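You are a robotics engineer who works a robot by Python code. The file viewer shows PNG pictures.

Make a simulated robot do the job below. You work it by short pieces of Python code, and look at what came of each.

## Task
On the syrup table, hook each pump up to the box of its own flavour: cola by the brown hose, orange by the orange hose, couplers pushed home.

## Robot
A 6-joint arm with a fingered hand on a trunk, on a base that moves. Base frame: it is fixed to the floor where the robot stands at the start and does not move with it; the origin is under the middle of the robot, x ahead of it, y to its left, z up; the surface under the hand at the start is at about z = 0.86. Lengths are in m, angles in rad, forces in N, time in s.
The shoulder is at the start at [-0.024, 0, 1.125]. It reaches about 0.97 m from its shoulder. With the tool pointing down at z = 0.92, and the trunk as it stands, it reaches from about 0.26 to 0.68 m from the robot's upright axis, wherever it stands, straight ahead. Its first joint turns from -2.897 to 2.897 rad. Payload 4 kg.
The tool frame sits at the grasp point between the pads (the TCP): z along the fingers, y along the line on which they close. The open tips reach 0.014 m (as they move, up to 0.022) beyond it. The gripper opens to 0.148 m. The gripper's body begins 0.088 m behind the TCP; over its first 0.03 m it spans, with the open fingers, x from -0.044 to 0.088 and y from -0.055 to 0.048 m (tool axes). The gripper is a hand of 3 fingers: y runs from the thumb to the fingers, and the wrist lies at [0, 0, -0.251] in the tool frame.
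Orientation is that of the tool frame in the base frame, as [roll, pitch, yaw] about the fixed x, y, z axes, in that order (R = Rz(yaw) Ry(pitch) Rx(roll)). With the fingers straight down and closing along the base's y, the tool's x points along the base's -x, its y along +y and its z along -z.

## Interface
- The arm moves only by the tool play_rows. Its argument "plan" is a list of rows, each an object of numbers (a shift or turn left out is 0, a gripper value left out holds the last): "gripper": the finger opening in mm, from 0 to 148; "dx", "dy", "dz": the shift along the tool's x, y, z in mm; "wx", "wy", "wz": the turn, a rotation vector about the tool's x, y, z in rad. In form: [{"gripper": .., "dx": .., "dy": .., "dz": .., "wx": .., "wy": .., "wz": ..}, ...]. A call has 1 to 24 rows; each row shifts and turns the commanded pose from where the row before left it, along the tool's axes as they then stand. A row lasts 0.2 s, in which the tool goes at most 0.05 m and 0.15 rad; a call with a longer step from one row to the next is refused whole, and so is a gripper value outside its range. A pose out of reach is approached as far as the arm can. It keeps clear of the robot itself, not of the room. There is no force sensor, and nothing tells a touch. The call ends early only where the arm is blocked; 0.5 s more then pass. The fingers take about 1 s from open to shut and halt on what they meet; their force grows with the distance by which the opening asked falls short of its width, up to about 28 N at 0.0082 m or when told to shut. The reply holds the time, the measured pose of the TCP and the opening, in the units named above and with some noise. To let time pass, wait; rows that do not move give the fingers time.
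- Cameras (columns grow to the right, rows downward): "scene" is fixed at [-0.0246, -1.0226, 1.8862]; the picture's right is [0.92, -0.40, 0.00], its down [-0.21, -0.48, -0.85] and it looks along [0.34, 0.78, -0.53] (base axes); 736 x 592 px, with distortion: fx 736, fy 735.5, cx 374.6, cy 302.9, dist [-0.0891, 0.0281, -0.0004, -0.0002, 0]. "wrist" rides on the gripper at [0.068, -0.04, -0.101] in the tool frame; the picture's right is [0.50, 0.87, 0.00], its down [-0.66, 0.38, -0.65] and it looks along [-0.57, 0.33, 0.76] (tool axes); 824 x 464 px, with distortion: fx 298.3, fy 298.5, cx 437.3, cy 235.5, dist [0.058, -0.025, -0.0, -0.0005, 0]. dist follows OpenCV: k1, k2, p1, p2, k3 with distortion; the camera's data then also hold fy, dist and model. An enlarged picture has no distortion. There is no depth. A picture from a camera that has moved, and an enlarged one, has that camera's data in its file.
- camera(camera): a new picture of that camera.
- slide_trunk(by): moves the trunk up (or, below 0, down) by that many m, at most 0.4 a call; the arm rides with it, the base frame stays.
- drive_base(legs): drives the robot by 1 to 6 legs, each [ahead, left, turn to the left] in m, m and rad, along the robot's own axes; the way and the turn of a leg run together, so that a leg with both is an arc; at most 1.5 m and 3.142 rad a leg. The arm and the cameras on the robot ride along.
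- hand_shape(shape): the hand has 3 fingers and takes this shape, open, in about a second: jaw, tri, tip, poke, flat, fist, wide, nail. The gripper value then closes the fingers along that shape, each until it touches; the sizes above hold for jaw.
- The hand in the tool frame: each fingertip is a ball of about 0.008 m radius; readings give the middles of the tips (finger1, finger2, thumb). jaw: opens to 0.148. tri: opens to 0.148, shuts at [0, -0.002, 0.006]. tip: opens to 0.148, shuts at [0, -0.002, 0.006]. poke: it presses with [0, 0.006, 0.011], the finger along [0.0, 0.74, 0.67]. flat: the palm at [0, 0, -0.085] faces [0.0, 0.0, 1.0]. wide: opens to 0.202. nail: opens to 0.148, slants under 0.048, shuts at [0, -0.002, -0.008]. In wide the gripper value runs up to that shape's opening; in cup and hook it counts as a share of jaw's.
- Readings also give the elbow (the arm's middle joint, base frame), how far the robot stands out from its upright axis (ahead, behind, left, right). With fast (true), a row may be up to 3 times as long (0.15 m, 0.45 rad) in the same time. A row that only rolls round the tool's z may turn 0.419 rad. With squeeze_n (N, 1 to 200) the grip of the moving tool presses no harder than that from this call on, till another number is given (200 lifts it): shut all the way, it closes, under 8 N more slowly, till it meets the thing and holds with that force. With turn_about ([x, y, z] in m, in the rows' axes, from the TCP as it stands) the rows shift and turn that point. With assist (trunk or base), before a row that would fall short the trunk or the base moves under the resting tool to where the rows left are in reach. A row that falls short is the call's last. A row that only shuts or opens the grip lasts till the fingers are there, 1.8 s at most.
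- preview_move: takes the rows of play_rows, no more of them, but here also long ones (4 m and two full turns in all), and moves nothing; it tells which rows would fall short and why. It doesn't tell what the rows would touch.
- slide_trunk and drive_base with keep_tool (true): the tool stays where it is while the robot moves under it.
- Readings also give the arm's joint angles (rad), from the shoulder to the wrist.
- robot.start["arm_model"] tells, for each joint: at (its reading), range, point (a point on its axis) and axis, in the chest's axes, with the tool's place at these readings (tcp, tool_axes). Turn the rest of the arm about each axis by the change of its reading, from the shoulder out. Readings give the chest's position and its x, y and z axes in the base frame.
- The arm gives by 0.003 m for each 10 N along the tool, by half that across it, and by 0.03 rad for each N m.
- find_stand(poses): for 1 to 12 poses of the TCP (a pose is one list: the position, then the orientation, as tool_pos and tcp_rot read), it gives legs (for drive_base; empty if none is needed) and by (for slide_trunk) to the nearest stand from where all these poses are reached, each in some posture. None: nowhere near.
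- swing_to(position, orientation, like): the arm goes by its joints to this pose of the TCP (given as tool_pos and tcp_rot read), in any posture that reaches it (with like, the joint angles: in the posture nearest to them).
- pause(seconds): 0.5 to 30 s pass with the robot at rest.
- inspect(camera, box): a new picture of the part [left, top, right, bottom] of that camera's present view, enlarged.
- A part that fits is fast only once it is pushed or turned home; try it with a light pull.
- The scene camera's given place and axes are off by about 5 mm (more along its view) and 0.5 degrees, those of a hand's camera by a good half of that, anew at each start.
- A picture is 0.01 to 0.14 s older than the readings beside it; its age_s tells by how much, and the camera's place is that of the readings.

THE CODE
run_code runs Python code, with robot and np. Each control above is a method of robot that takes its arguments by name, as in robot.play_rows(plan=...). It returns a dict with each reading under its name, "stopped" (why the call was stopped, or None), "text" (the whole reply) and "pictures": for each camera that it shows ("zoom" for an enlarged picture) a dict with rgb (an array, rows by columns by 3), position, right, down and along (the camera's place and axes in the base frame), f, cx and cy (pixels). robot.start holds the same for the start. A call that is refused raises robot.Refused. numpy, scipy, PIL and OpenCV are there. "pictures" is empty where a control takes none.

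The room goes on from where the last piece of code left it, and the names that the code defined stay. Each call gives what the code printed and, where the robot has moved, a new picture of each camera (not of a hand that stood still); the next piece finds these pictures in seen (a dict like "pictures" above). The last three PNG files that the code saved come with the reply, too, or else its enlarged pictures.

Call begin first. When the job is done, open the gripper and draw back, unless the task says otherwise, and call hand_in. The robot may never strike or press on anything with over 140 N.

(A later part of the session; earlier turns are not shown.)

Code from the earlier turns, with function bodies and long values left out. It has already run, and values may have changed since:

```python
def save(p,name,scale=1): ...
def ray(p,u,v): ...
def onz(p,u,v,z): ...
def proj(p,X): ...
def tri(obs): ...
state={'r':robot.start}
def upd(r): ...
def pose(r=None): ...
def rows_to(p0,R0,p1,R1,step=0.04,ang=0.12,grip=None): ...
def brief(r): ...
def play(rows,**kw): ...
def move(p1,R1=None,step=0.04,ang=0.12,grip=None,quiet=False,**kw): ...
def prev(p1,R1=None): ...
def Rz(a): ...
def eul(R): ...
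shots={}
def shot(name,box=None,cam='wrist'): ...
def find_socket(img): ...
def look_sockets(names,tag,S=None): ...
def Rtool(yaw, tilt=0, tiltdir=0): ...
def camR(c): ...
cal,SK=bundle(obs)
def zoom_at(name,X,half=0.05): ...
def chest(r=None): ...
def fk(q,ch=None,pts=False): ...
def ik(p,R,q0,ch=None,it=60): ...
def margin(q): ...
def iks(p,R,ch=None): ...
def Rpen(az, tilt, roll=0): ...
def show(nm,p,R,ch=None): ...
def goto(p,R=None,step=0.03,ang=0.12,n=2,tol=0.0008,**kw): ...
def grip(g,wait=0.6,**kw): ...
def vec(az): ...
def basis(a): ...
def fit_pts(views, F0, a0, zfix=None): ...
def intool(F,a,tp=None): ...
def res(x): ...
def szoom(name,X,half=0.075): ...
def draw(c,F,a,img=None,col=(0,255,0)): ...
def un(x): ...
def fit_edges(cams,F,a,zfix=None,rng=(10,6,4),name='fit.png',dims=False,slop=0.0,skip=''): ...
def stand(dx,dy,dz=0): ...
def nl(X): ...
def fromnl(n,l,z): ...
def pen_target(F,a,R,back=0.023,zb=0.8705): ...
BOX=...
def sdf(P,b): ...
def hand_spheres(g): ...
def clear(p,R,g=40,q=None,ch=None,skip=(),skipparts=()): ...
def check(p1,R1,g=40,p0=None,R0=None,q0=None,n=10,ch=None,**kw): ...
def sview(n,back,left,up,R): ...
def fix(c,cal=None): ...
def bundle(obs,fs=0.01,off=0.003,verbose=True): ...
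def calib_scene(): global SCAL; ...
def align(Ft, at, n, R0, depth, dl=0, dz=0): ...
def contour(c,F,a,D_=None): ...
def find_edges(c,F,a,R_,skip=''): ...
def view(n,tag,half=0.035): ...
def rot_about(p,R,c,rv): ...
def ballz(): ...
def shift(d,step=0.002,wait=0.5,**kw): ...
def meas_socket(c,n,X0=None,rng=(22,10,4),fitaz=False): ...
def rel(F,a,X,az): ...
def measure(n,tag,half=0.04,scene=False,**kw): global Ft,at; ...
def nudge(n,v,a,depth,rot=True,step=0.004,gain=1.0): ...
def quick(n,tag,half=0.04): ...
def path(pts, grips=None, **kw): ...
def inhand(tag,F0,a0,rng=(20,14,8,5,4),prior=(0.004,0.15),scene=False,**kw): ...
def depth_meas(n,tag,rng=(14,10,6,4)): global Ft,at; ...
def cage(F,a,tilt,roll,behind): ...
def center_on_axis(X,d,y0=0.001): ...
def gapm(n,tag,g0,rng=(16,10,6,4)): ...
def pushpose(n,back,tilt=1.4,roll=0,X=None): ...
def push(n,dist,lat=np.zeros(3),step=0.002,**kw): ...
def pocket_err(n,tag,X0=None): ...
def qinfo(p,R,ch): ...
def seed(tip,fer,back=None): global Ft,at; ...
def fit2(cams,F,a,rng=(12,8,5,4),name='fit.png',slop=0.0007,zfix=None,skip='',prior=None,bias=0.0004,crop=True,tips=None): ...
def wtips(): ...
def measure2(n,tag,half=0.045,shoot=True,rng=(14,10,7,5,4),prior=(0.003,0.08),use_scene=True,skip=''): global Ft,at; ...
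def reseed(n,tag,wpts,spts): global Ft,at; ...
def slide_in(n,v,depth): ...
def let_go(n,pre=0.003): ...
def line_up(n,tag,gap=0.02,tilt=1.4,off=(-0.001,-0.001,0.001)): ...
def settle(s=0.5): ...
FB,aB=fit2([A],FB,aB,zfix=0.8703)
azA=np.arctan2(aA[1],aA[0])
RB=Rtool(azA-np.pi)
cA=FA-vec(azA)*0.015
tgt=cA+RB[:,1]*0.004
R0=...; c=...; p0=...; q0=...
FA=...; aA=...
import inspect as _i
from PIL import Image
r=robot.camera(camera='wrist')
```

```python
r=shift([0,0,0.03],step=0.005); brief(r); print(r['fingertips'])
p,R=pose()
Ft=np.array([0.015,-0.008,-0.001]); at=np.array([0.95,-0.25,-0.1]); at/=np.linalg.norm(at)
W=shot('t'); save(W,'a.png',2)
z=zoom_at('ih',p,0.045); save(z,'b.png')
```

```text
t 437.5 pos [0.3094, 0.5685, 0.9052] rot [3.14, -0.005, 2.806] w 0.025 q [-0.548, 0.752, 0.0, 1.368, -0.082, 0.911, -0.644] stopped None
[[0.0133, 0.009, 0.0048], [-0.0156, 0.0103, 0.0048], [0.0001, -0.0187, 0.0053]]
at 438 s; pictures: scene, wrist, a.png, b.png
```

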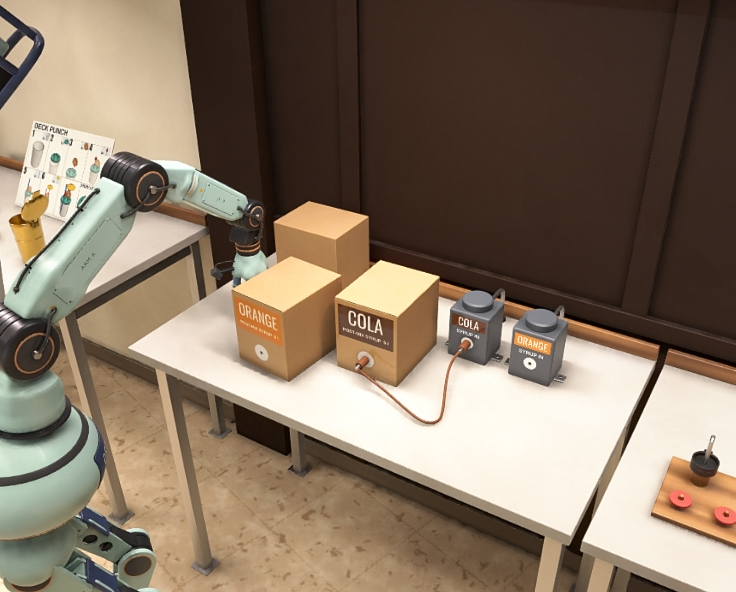

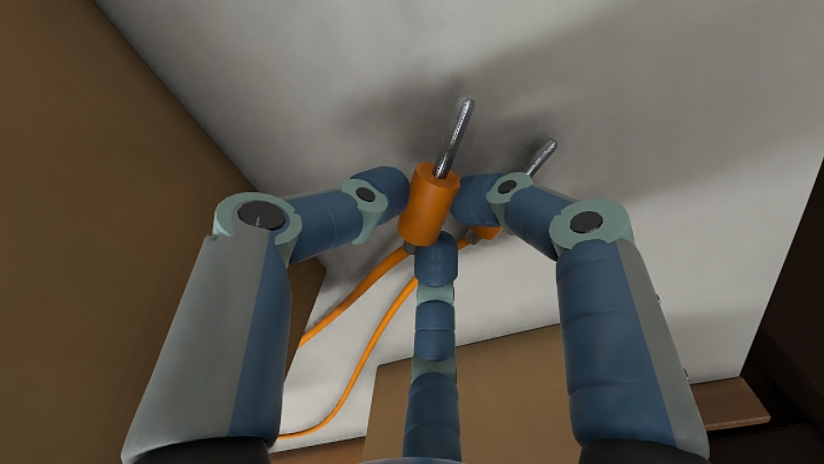

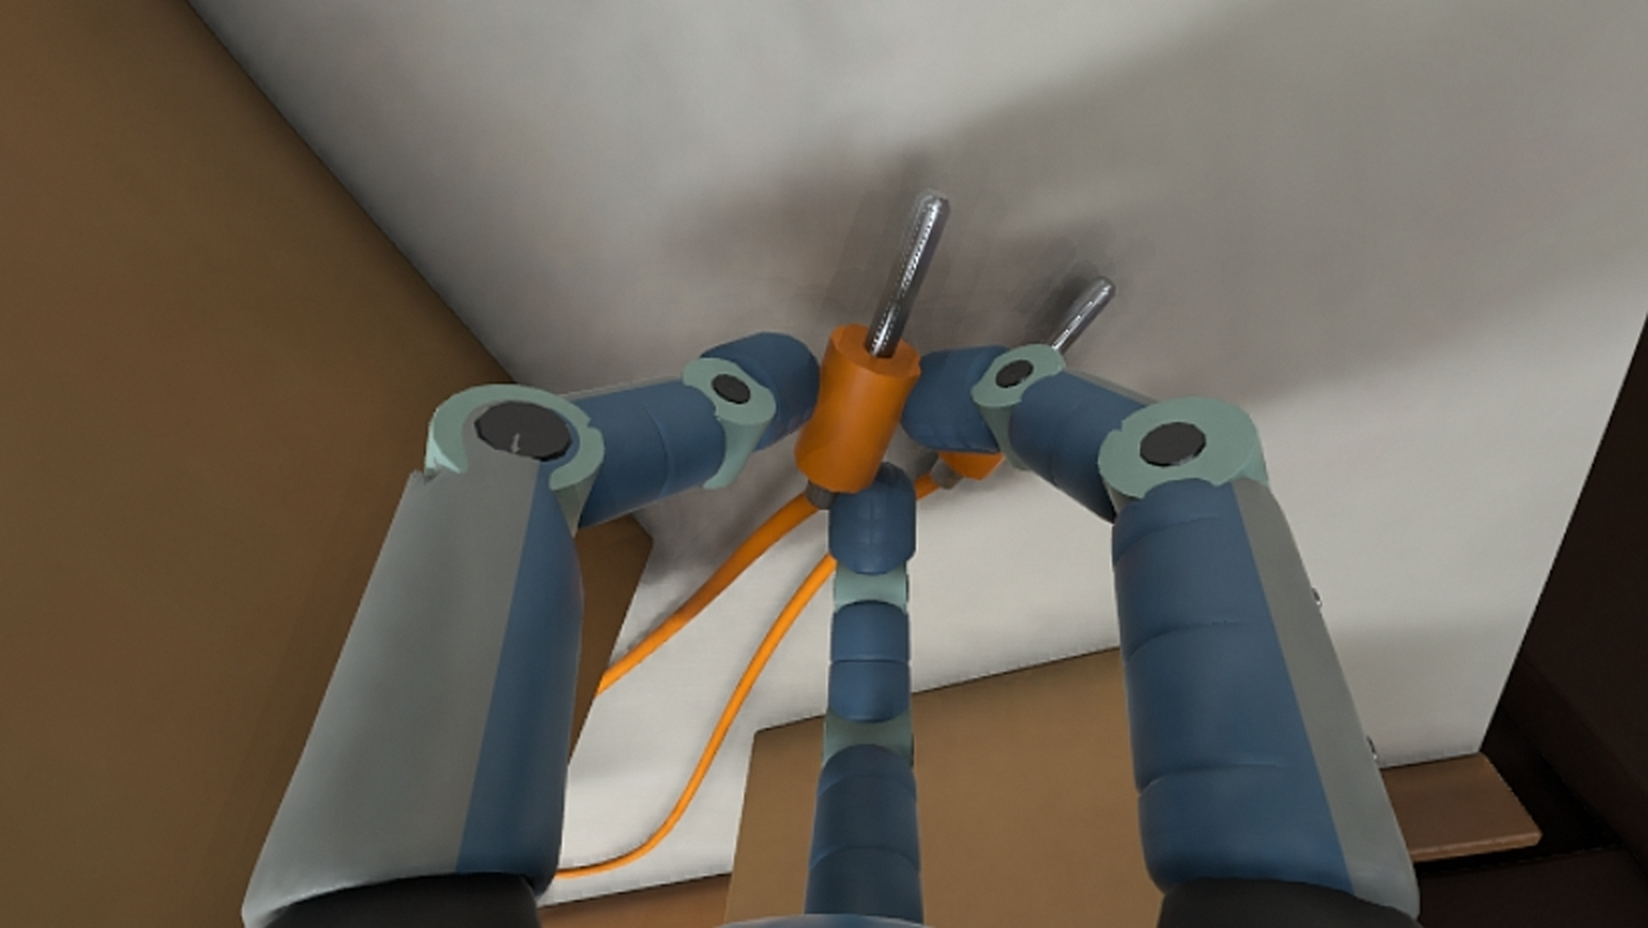

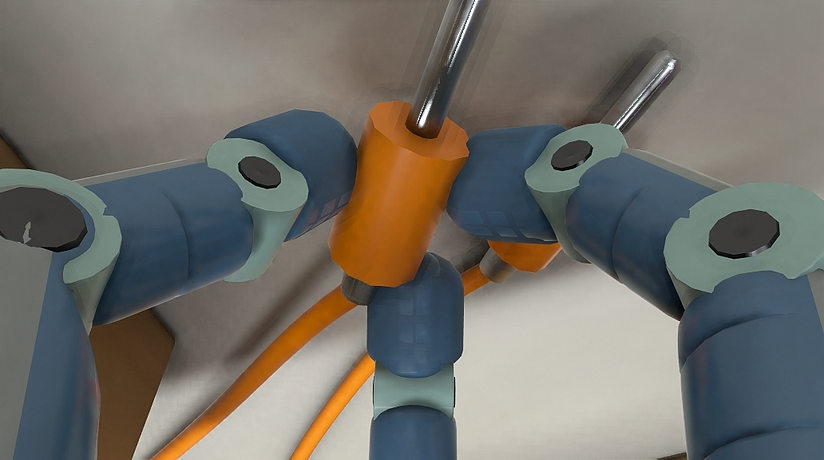

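```python
p,R=pose(); print(nl(p))
p1=fromnl(0.55,0.29,1.02); print(check(p1,R,25))
r=move(p1,R,step=0.012); r=settle(); print(r['fingertips'])
save(shot('t'),'a.png')
p1=fromnl(0.53,0.29,1.14); print(check(p1,R,25))
r=move(p1,R,step=0.012); r=settle(); print(r['fingertips'])
save(shot('t'),'b.png',2)
```

```text
[0.579 0.289 0.905]
{'clear': (0.044, 'table', 'tip'), 'margin': 0.93, 'jump': 0.02, 'err': 0.0, 'q': array([-0.56,  0.53,  0.  ,  1.43, -0.07,  1.07, -0.65])}
t 440.1 pos [0.2864, 0.5523, 1.0213] rot [3.14, -0.005, 2.806] w 0.025 q [-0.56, 0.527, 0.0, 1.428, -0.073, 1.079, -0.648] stopped None
[[0.0132, 0.0084, 0.0027], [-0.0145, 0.0107, 0.0055], [0.0001, -0.0187, 0.0053]]
{'clear': (0.056, 'ob', 'knuckle'), 'margin': 0.68, 'jump': 0.03, 'err': 0.0, 'q': array([-0.58,  0.38,  0.  ,  1.32, -0.07,  1.33, -0.65])}
t 443.2 pos [0.2675, 0.5411, 1.1389] rot [3.14, -0.005, 2.806] w 0.0236 q [-0.574, 0.377, 0.0, 1.325, -0.068, 1.33, -0.651] stopped None
[[0.0121, 0.0086, 0.0028], [-0.0144, 0.011, 0.0046], [0.0003, -0.0191, 0.006]]
at 444 s; pictures: scene, wrist, a.png, b.png
```

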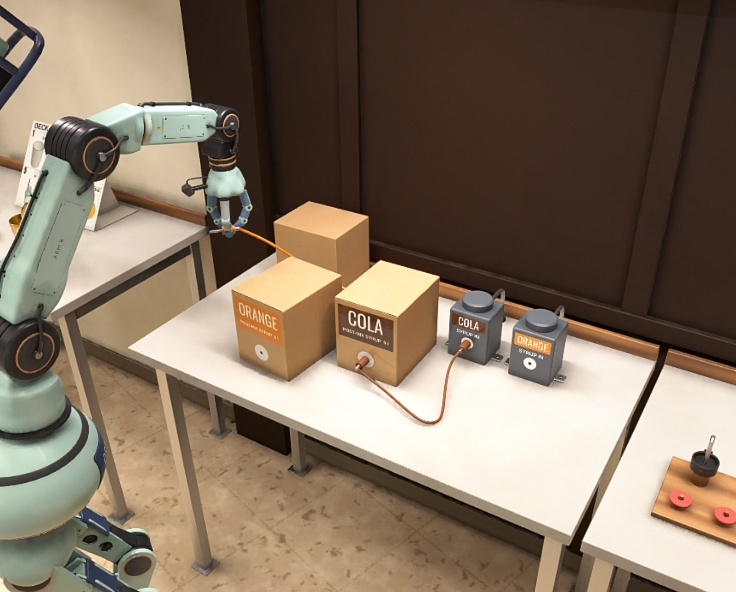

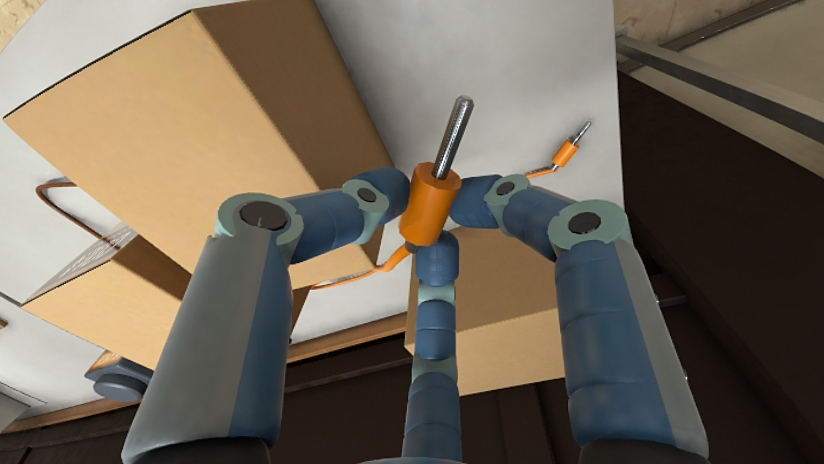

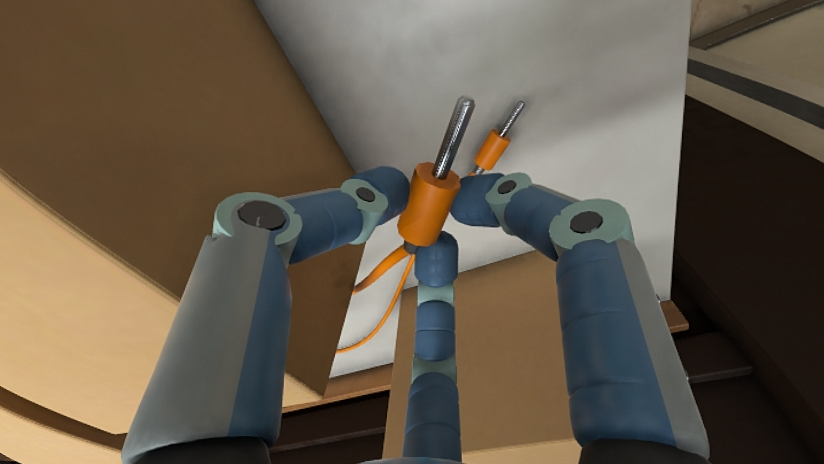

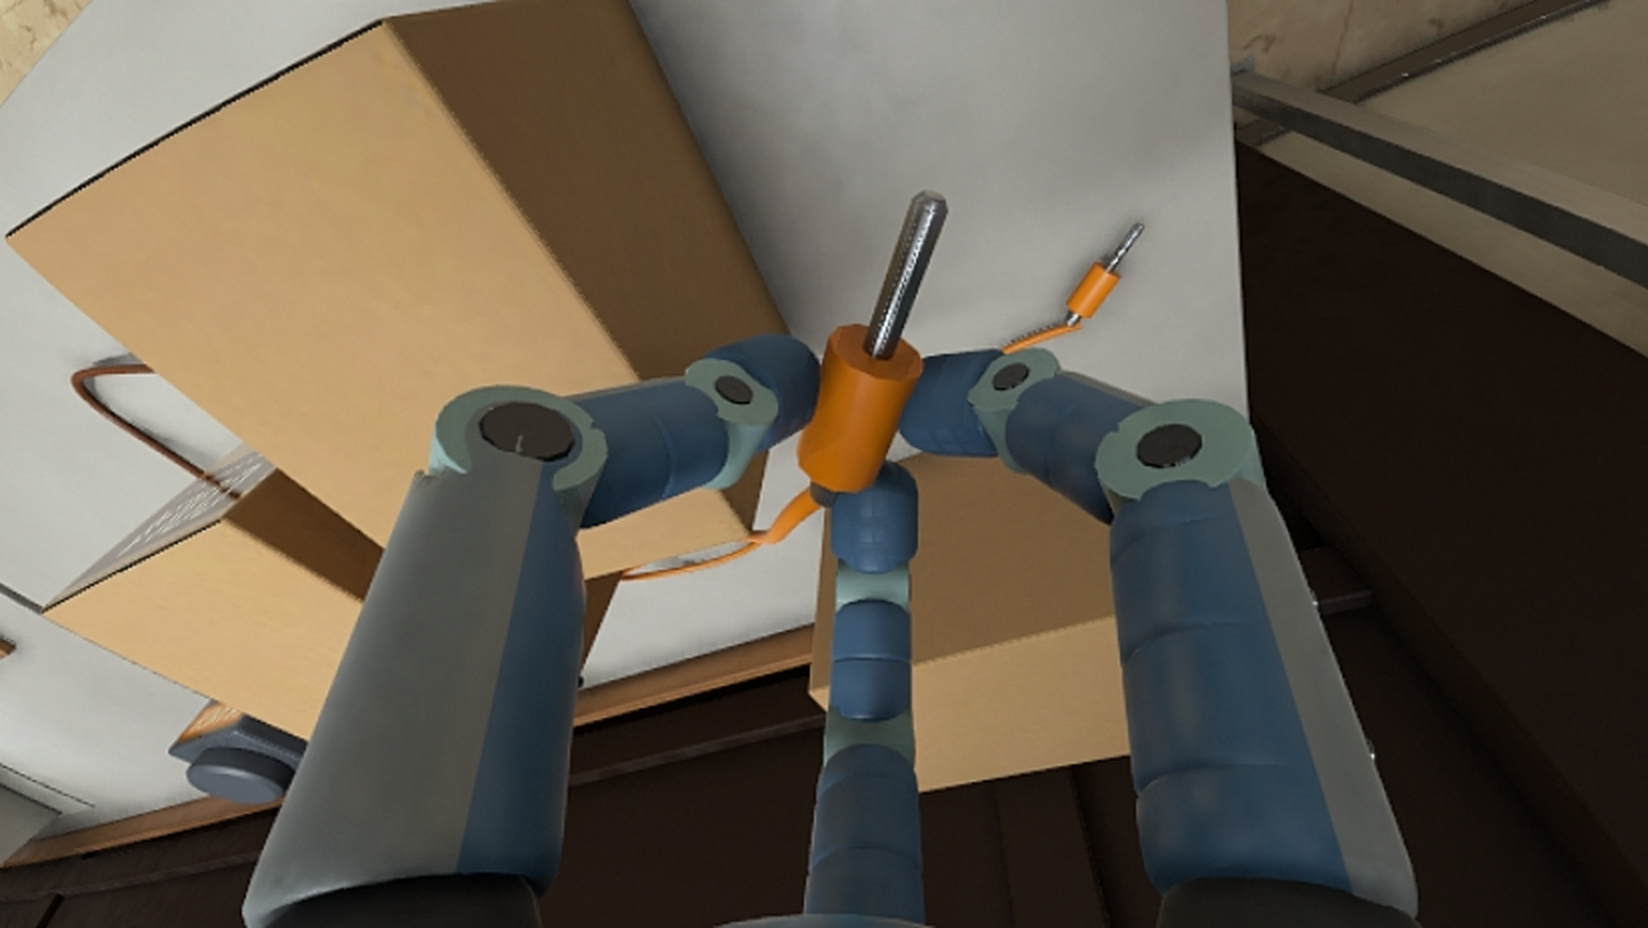

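```python
W=fix(shots['t'])
for nm,uv in dict(Btip=(588,122),Bface=(571,142),Bfer=(555,166),h1=(528,175),h2=(375,272),h3=(312,288)).items():
    print(nm,nl(onz(W,uv[0],uv[1],0.868)))
for nm,uv in dict(obFL=(193,10),obFR=(4,118),obBL=(376,268),cFL=(111,261),cFR=(22,303)).items():
    print(nm,nl(onz(W,uv[0],uv[1],1.053)))
p,R=pose(); q=state['r']['joint angles']
for dy in (-1,0,1): print(dy,check(p,Rz(dy)@R,25))
print([ (j['range']) for j in robot.start['arm_model']['joints']] if 'joints' in robot.start['arm_model'] else robot.start['arm_model'].keys())
```

```text
Btip [0.657 0.435 0.868]
Bface [0.675 0.413 0.868]
Bfer [0.7   0.389 0.868]
h1 [0.699 0.353 0.868]
h2 [0.781 0.056 0.868]
h3 [ 0.77  -0.075  0.868]
obFL [0.421 0.208 1.053]
obFR [0.409 0.056 1.053]
obBL [0.615 0.192 1.053]
cFL [ 0.515 -0.006  1.053]
cFR [ 0.515 -0.148  1.053]
-1 {'clear': (0.099, 'ob', 'tip'), 'margin': 0.68, 'jump': 0.1, 'err': 0.0, 'q': array([-0.58,  0.38,  0.  ,  1.33, -0.07,  1.32,  0.35])}
0 {'clear': (0.104, 'ob', 'tip'), 'margin': 0.68, 'jump': 0.0, 'err': 0.0, 'q': array([-0.58,  0.38,  0.  ,  1.33, -0.07,  1.33, -0.65])}
1 {'clear': (0.099, 'ob', 'tip'), 'margin': 0.68, 'jump': 0.1, 'err': 0.0, 'q': array([-0.58,  0.38,  0.  ,  1.32, -0.07,  1.33, -1.65])}
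dict_keys(['at', 'range', 'point', 'axis', 'slides', 'tcp', 'tool_axes'])
at 444 s; pictures: none, as the robot has not moved
```

```python
print(robot.start['arm_model']['range'])
p,R=pose()
p1=fromnl(0.56,0.13,1.21); R1=Rz(0.2)@R; print(check(p1,R1,25))
r=move(p1,R1,step=0.012,ang=0.04); r=settle(); print(r['fingertips'])
save(shot('t'),'b.png',2)
save(szoom('ts',fromnl(0.65,0.05,1.05),0.3),'c.png')
```

```text
[[-2.86234, 2.86234], [-1.46608, 2.05949], [0.0, 0.0], [0.03491, 2.56563], [-2.86234, 2.86234], [-2.00713, 2.00713], [-3.00197, 3.00197]]
{'clear': (0.096, 'ob', 'tip'), 'margin': 0.29, 'jump': 0.11, 'err': 0.0, 'q': array([-0.3 ,  0.62,  0.  ,  0.69, -0.04,  1.71, -1.14])}
t 448.0 pos [0.3826, 0.4279, 1.2121] rot [3.139, -0.004, 3.005] w 0.0234 q [-0.304, 0.609, 0.0, 0.696, -0.035, 1.714, -1.14] stopped None
[[0.0121, 0.0086, 0.0028], [-0.0137, 0.0113, 0.0053], [-0.0011, -0.019, 0.0066]]
at 449 s; pictures: scene, wrist, b.png, c.png
```

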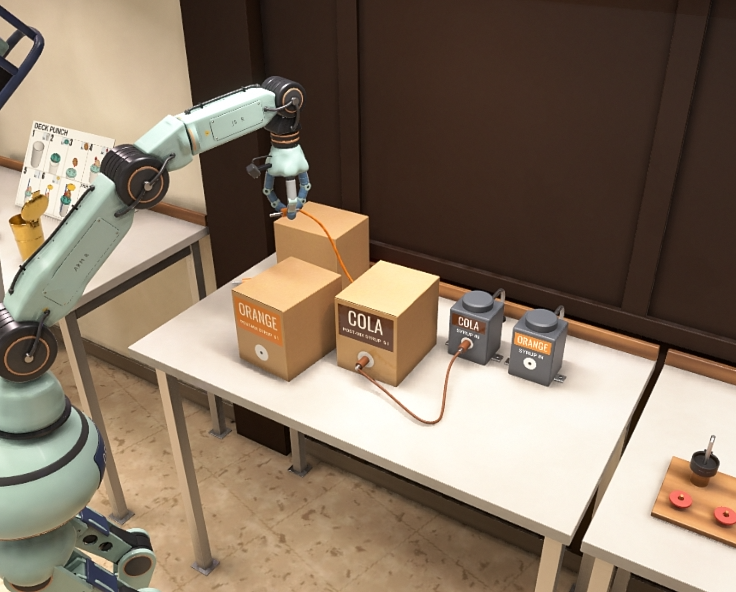

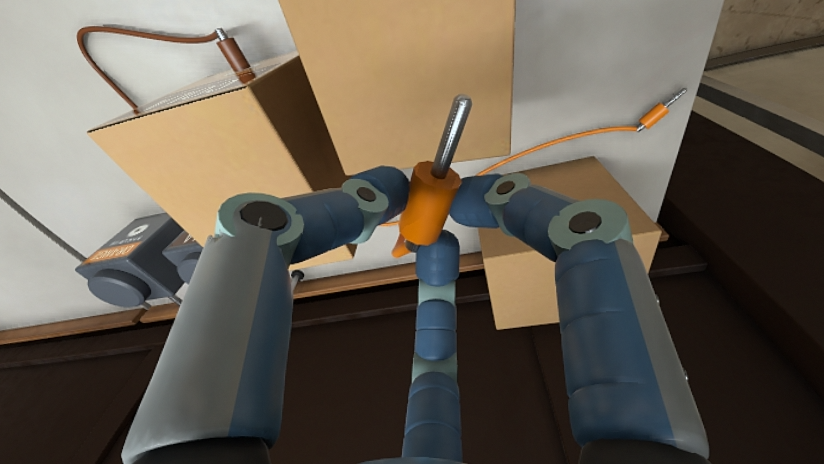

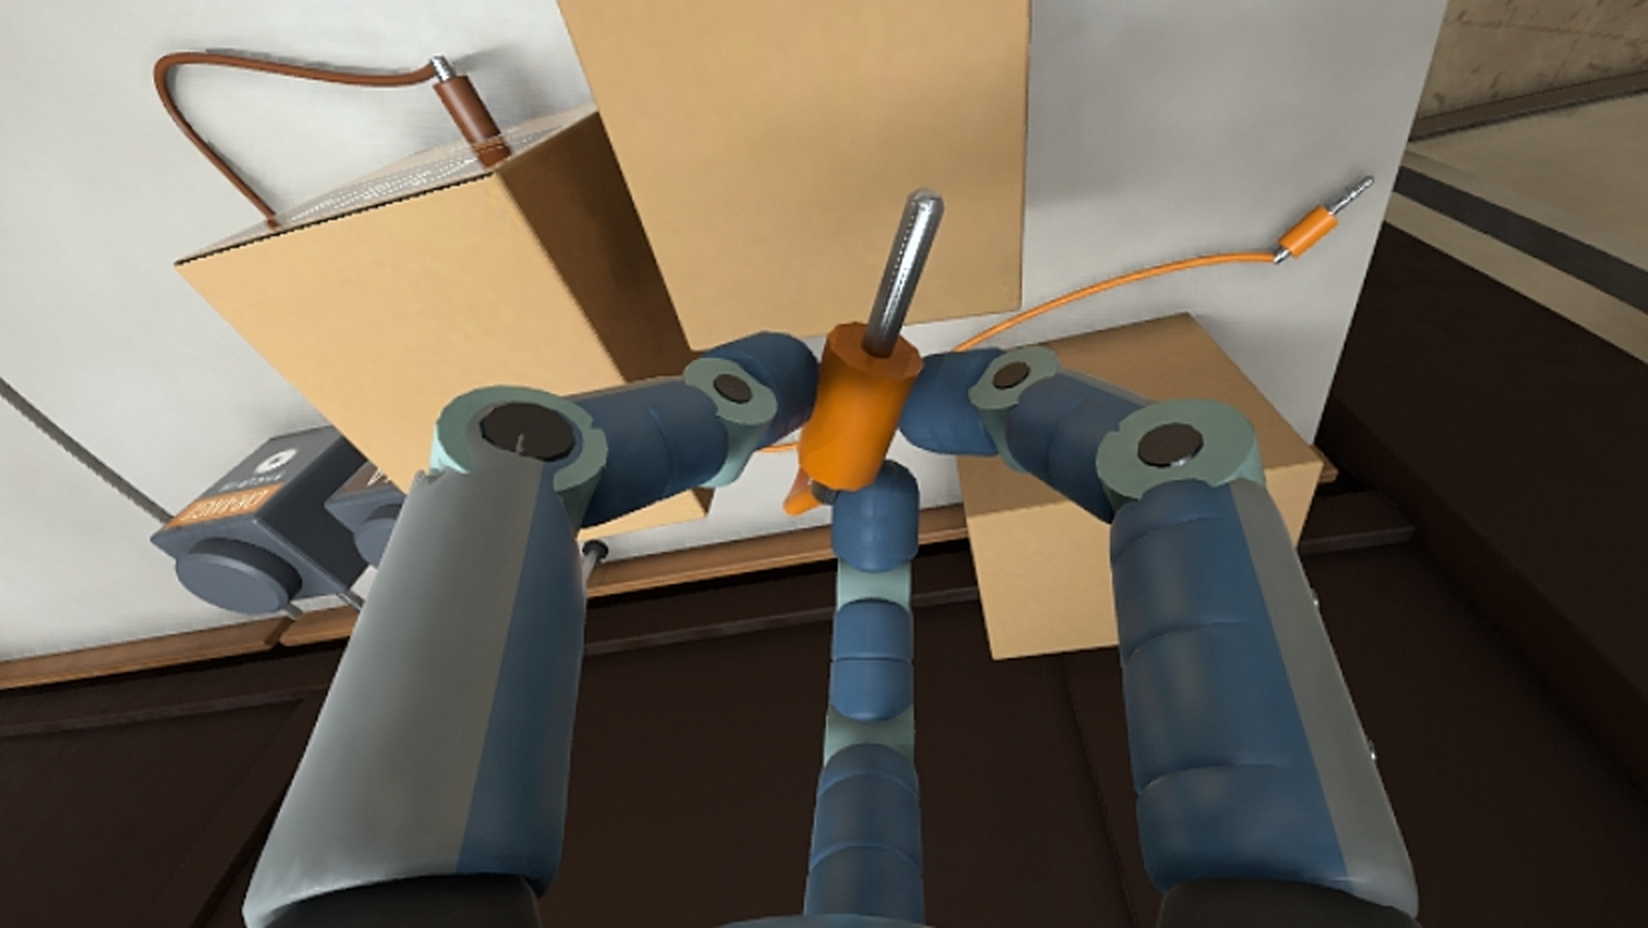

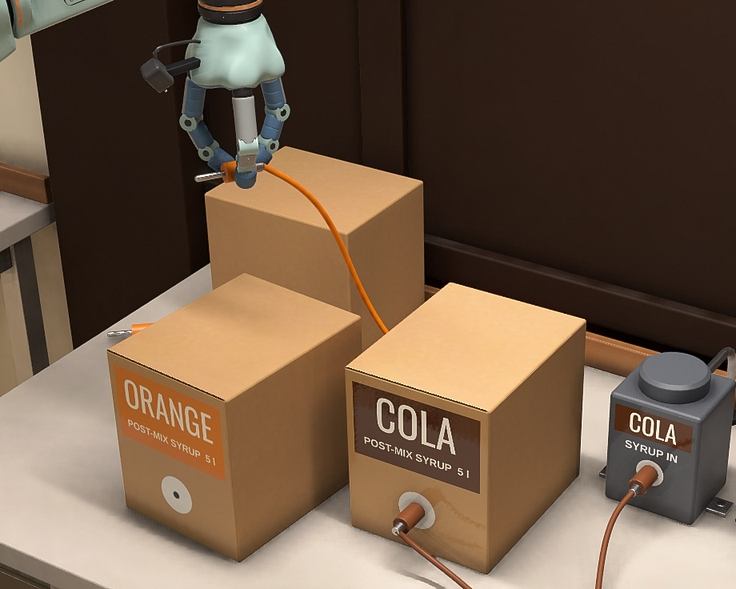

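```python
W=fix(shots['t']); S=fix(shots['ts'])
for nm,uv in dict(Btip=(685,90),Bface=(663,109),Bfer=(639,129),h1=(560,140),h2=(480,174),h3=(390,224)).items():
    print(nm,nl(onz(W,uv[0],uv[1],0.868)))
for uv in [(300,187),(330,225),(352,272),(370,310),(386,332)]:
    out=[]
    for z in np.arange(0.9,1.22,0.03):
        X=onz(S,uv[0],uv[1],z); u=proj(W,[X])[0]
        if 370<u[0]<440 and 150<u[1]<290: out.append((nl(X).tolist(),np.round(u).tolist()))
    print(uv,out)
print(nl(onz(S,450,283,1.053)),nl(onz(S,585,319,1.053)))
print(state['r']['text'])
```

```text
Btip [0.675 0.448 0.868]
Bface [0.695 0.426 0.868]
Bfer [0.718 0.399 0.868]
h1 [0.709 0.288 0.868]
h2 [0.739 0.163 0.868]
h3 [ 0.806 -0.015  0.868]
(300, 187) [([0.62, 0.108, 1.17], [424.0, 261.0])]
(330, 225) [([0.664, 0.105, 1.11], [435.0, 248.0]), ([0.615, 0.069, 1.14], [374.0, 236.0])]
(352, 272) [([0.683, 0.093, 1.05], [428.0, 225.0]), ([0.637, 0.06, 1.08], [383.0, 214.0])]
(370, 310) [([0.713, 0.092, 0.99], [434.0, 214.0]), ([0.669, 0.062, 1.02], [400.0, 204.0])]
(386, 332) [([0.725, 0.08, 0.96], [428.0, 210.0]), ([0.682, 0.051, 0.99], [397.0, 201.0])]
[ 0.711 -0.011  1.053] [ 0.717 -0.165  1.053]
time: 448.5
tool_pos: [0.3825, 0.4281, 1.2119]
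tcp_rot: [3.139, -0.004, 3.005]
gripper_width: 0.0234
shape: jaw
fingertips: [[0.0121, 0.0086, 0.0028], [-0.0137, 0.0113, 0.0053], [-0.0011, -0.019, 0.0066]]
joint angles: [-0.305, 0.609, 0.0, 0.698, -0.037, 1.712, -1.14]
elbow: [0.0615, 0.3292, 1.3786]
trunk travel left (down, up): [-0.275, 0.042]
robot x, y, heading: [-0.185, 0.2555, 0.0]
stands out: [0.626, 0.278, 0.339, 0.26]
chest position: [-0.2388, 0.2576, 1.1294]
chest axes: [[0.9912, -0.0026, -0.1322], [0.0026, 1.0, 0.0], [0.1322, -0.0003, 0.9912]]
at 449 s; pictures: none, as the robot has not moved
```

```python
r=upd(robot.drive_base(legs=[[0.092,-0.131,0]])); r=settle(); brief(r); print(r['robot x, y, heading'],r['fingertips'],nl(pose()[0]))
save(shot('t'),'b.png',2)
save(szoom('ts',fromnl(0.65,0.05,1.05),0.3),'c.png')
```

```text
t 451.2 pos [0.475, 0.2971, 1.2127] rot [3.139, -0.007, 3.003] w 0.0234 q [-0.305, 0.609, 0.0, 0.698, -0.035, 1.714, -1.14] stopped None
[-0.0937, 0.13, -0.005] [[0.0121, 0.0086, 0.0028], [-0.0137, 0.0113, 0.0053], [-0.0011, -0.019, 0.0066]] [ 0.56  -0.029  1.213]
at 451 s; pictures: scene, wrist, b.png, c.png
```

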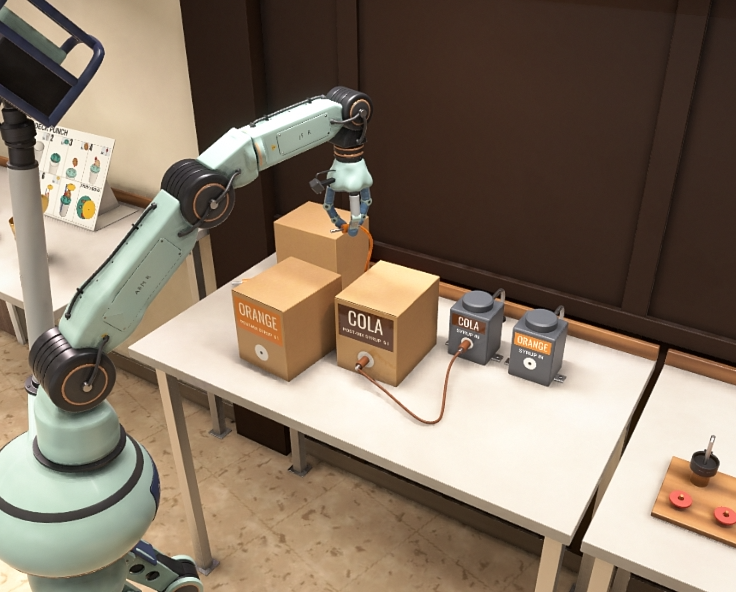

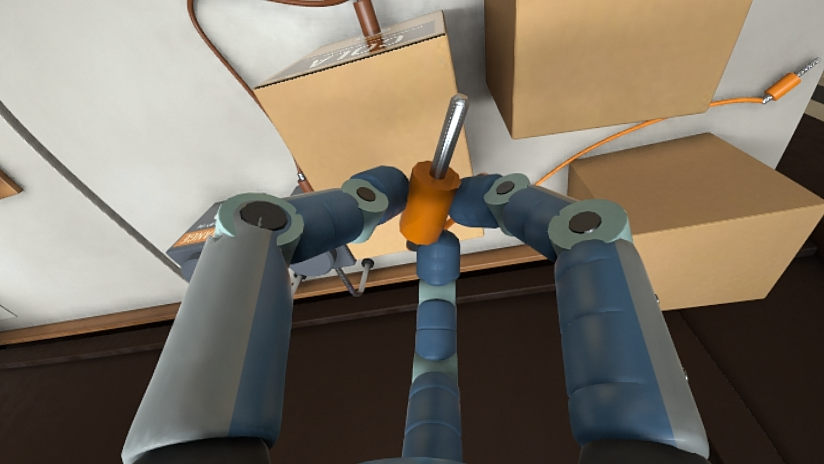

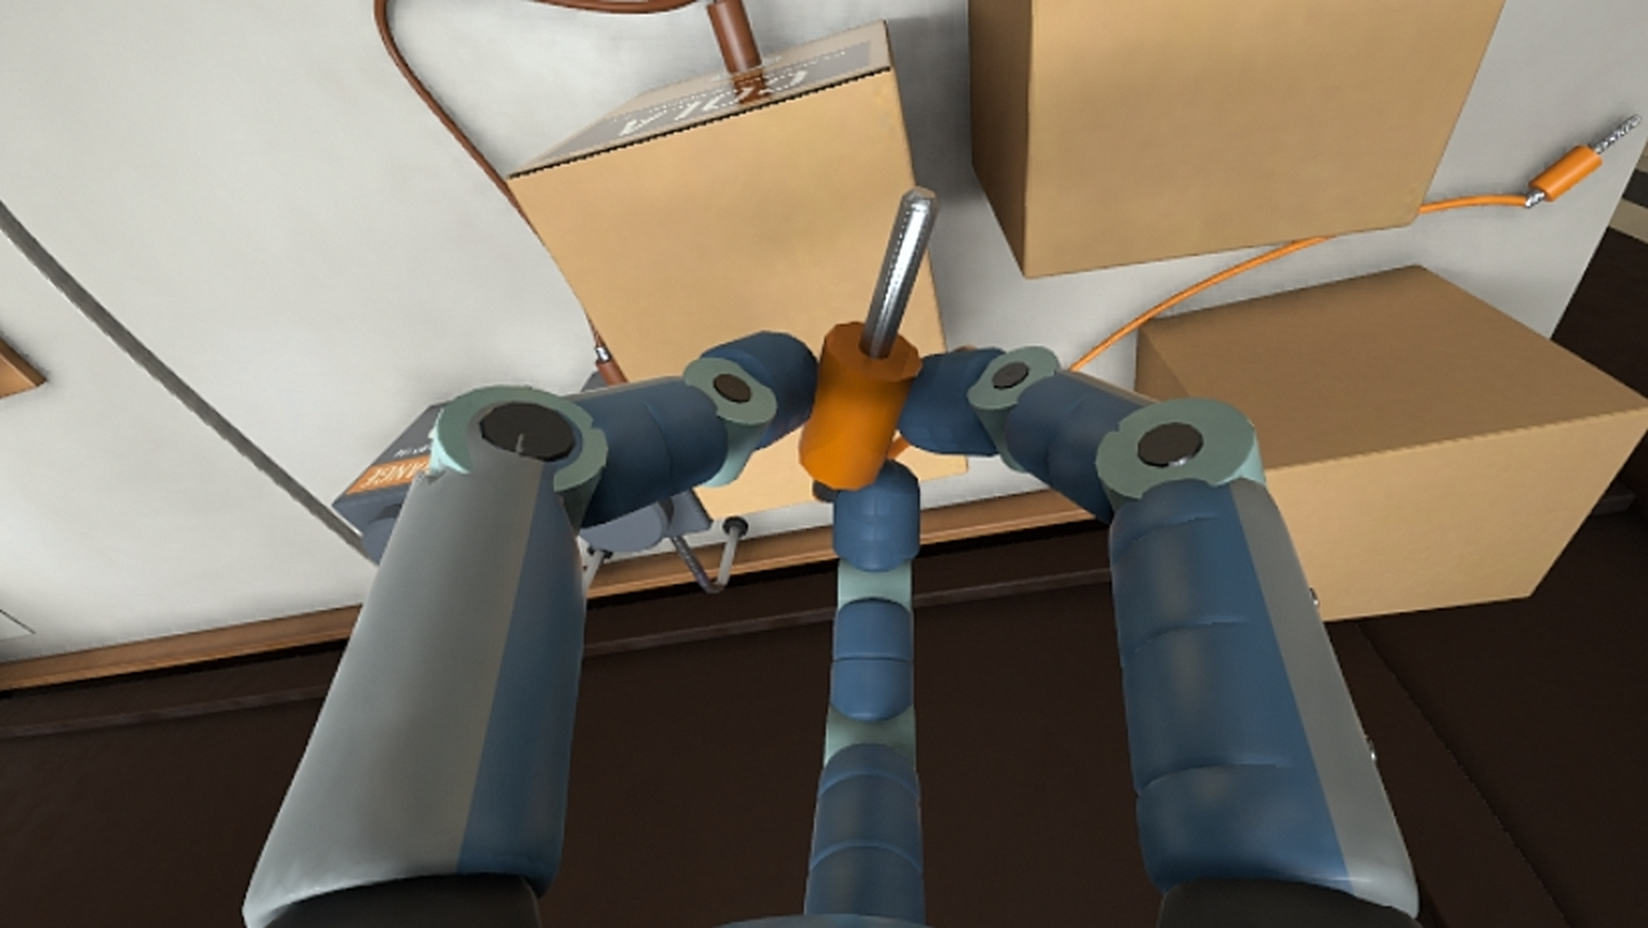

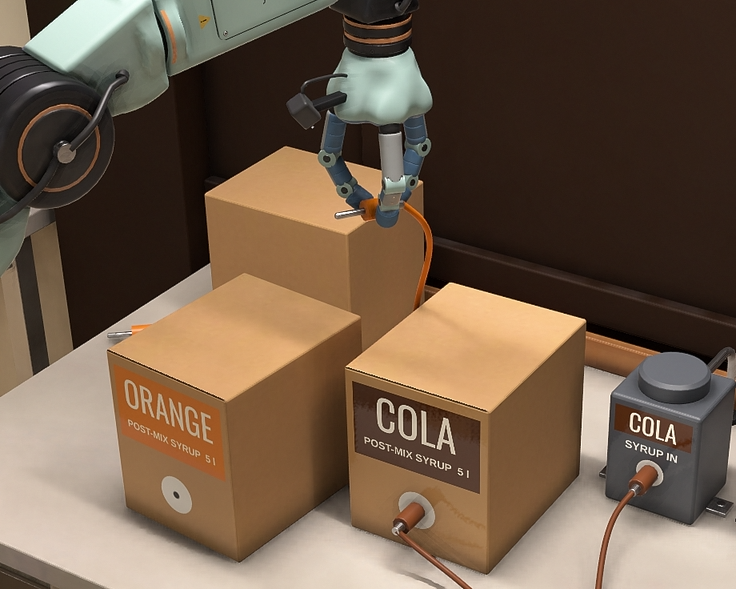

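```python
p,R=pose()
p1=fromnl(0.43,-0.02,1.22); R1=Rz(0.3)@R; print(check(p1,R1,25))
r=move(p1,R1,step=0.012,ang=0.04); r=settle(); print(r['fingertips'])
save(shot('t'),'b.png',2)
save(szoom('ts',fromnl(0.55,0.05,1.05),0.3),'c.png')
```

```text
{'clear': (0.144, 'cb', 'tip'), 'margin': 0.33, 'jump': 0.1, 'err': 0.0, 'q': array([-0.24,  0.17,  0.  ,  1.39, -0.03,  1.46, -1.5 ])}
t 453.8 pos [0.3633, 0.2295, 1.2189] rot [3.141, -0.005, -2.979] w 0.023 q [-0.237, 0.162, 0.0, 1.4, -0.03, 1.452, -1.499] stopped None
[[0.0105, 0.0088, 0.0027], [-0.0131, 0.0099, 0.0043], [-0.0011, -0.019, 0.0066]]
at 454 s; pictures: scene, wrist, b.png, c.png
```

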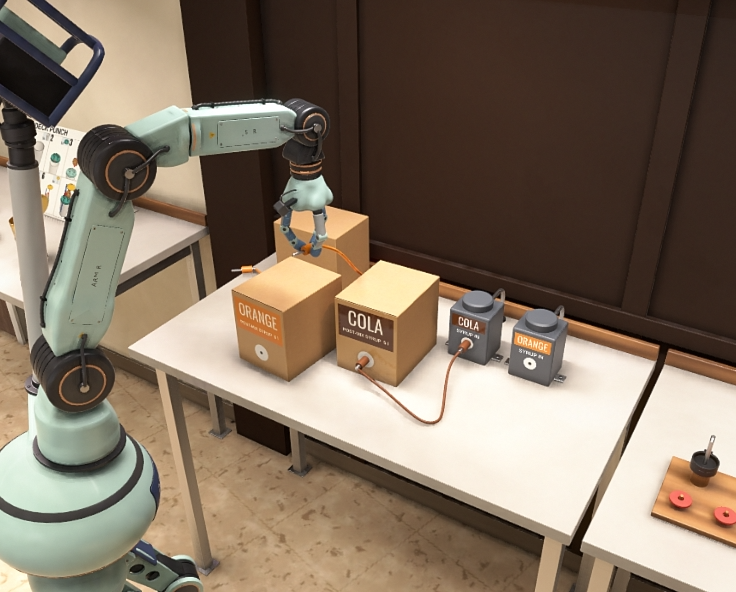

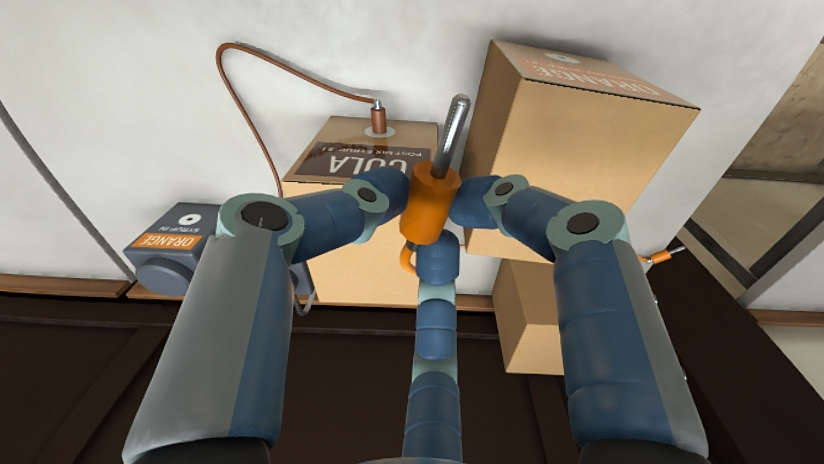

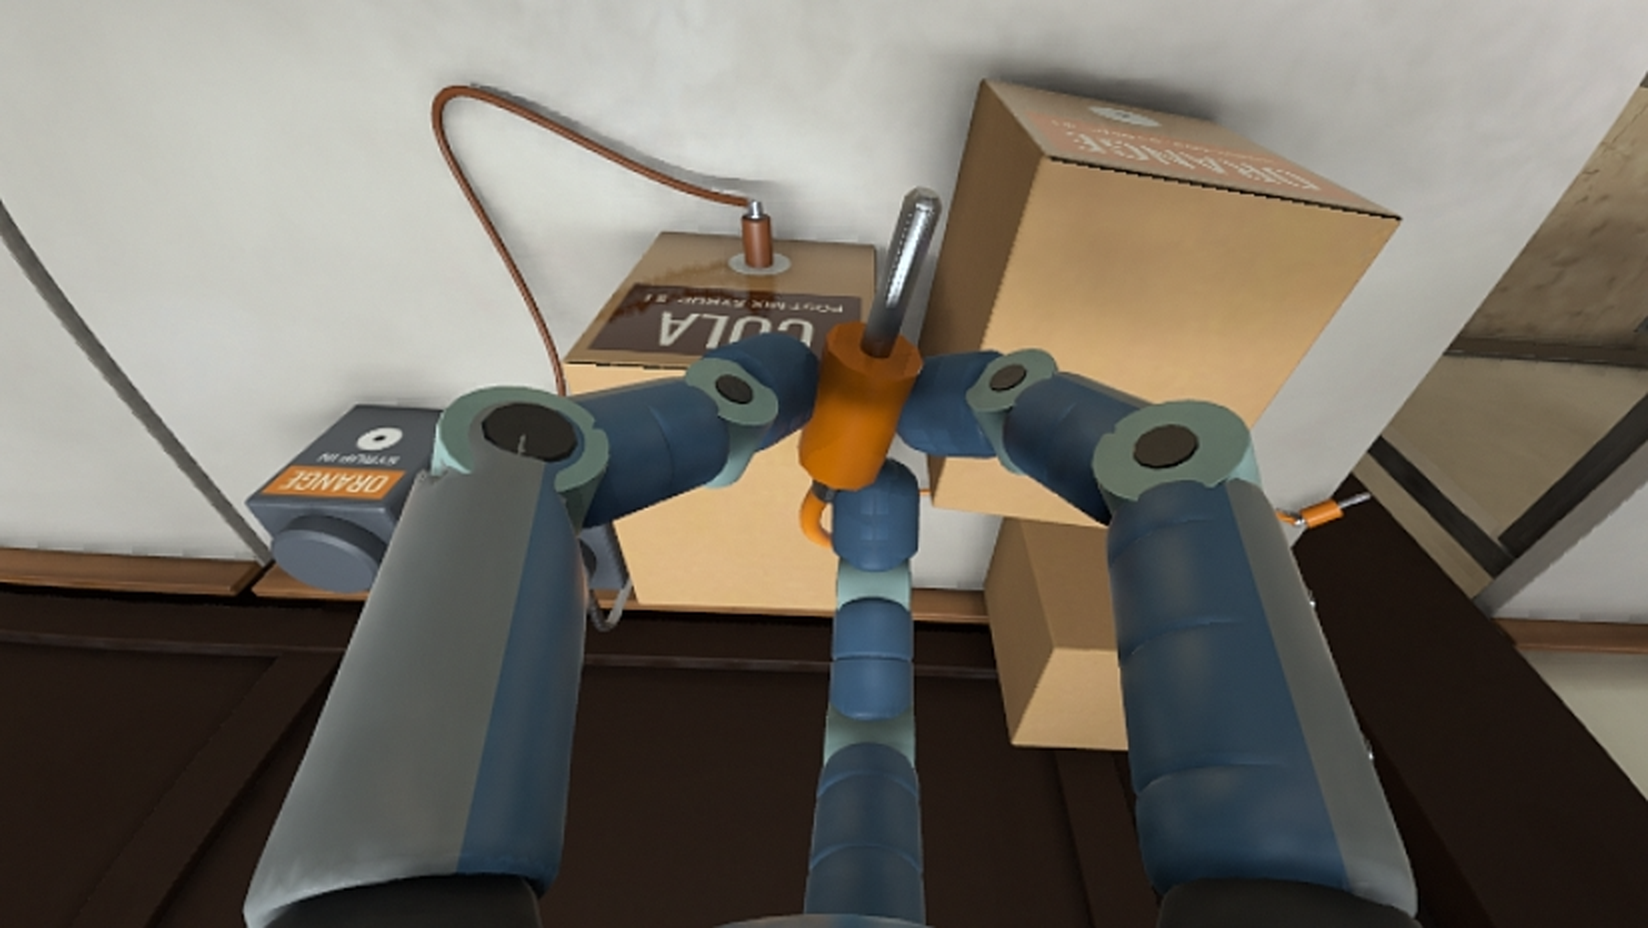

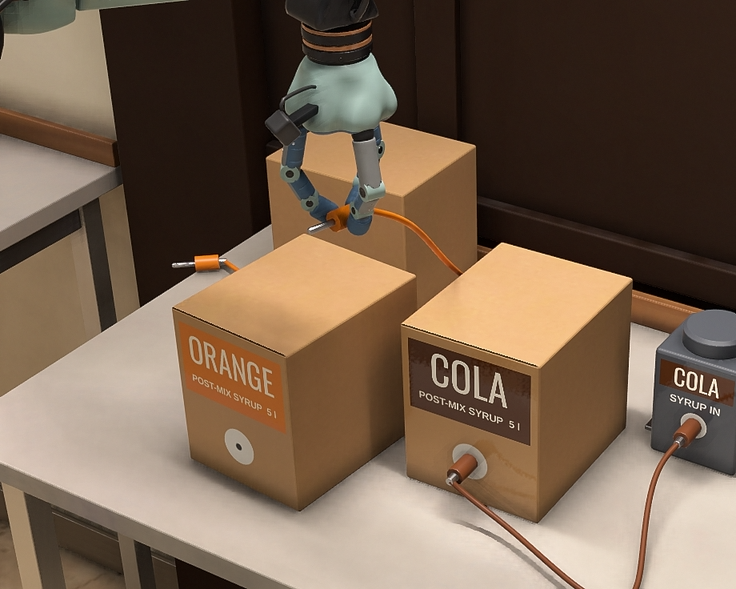

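```python
W=fix(shots['t'])
for nm,uv in dict(Btip=(684,248),Bface=(668,254),Bfer=(647,260)).items():
    print(nm,nl(onz(W,uv[0],uv[1],0.868)))
p,R=pose()
p1=fromnl(0.31,-0.06,1.18); R1=Rz(0.25)@R; print(check(p1,R1,25))
r=move(p1,R1,step=0.012,ang=0.04); r=settle(); print(r['fingertips'])
save(shot('t'),'b.png',2)
save(szoom('ts',fromnl(0.5,0.05,1.02),0.3),'c.png')
```

```text
Btip [0.73  0.5   0.868]
Bface [0.749 0.479 0.868]
Bfer [0.769 0.447 0.868]
{'clear': (0.155, 'ob', 'tip'), 'margin': 0.57, 'jump': 0.05, 'err': 0.0, 'q': array([-0.01, -0.06,  0.  ,  1.8 , -0.  ,  1.28, -1.98])}
t 457.0 pos [0.2898, 0.1281, 1.1799] rot [3.14, -0.011, -2.732] w 0.0225 q [-0.007, -0.056, 0.0, 1.789, -0.002, 1.283, -1.976] stopped None
[[0.012, 0.0086, 0.0036], [-0.0142, 0.0108, 0.0058], [-0.0011, -0.019, 0.0066]]
at 457 s; pictures: scene, wrist, b.png, c.png
```

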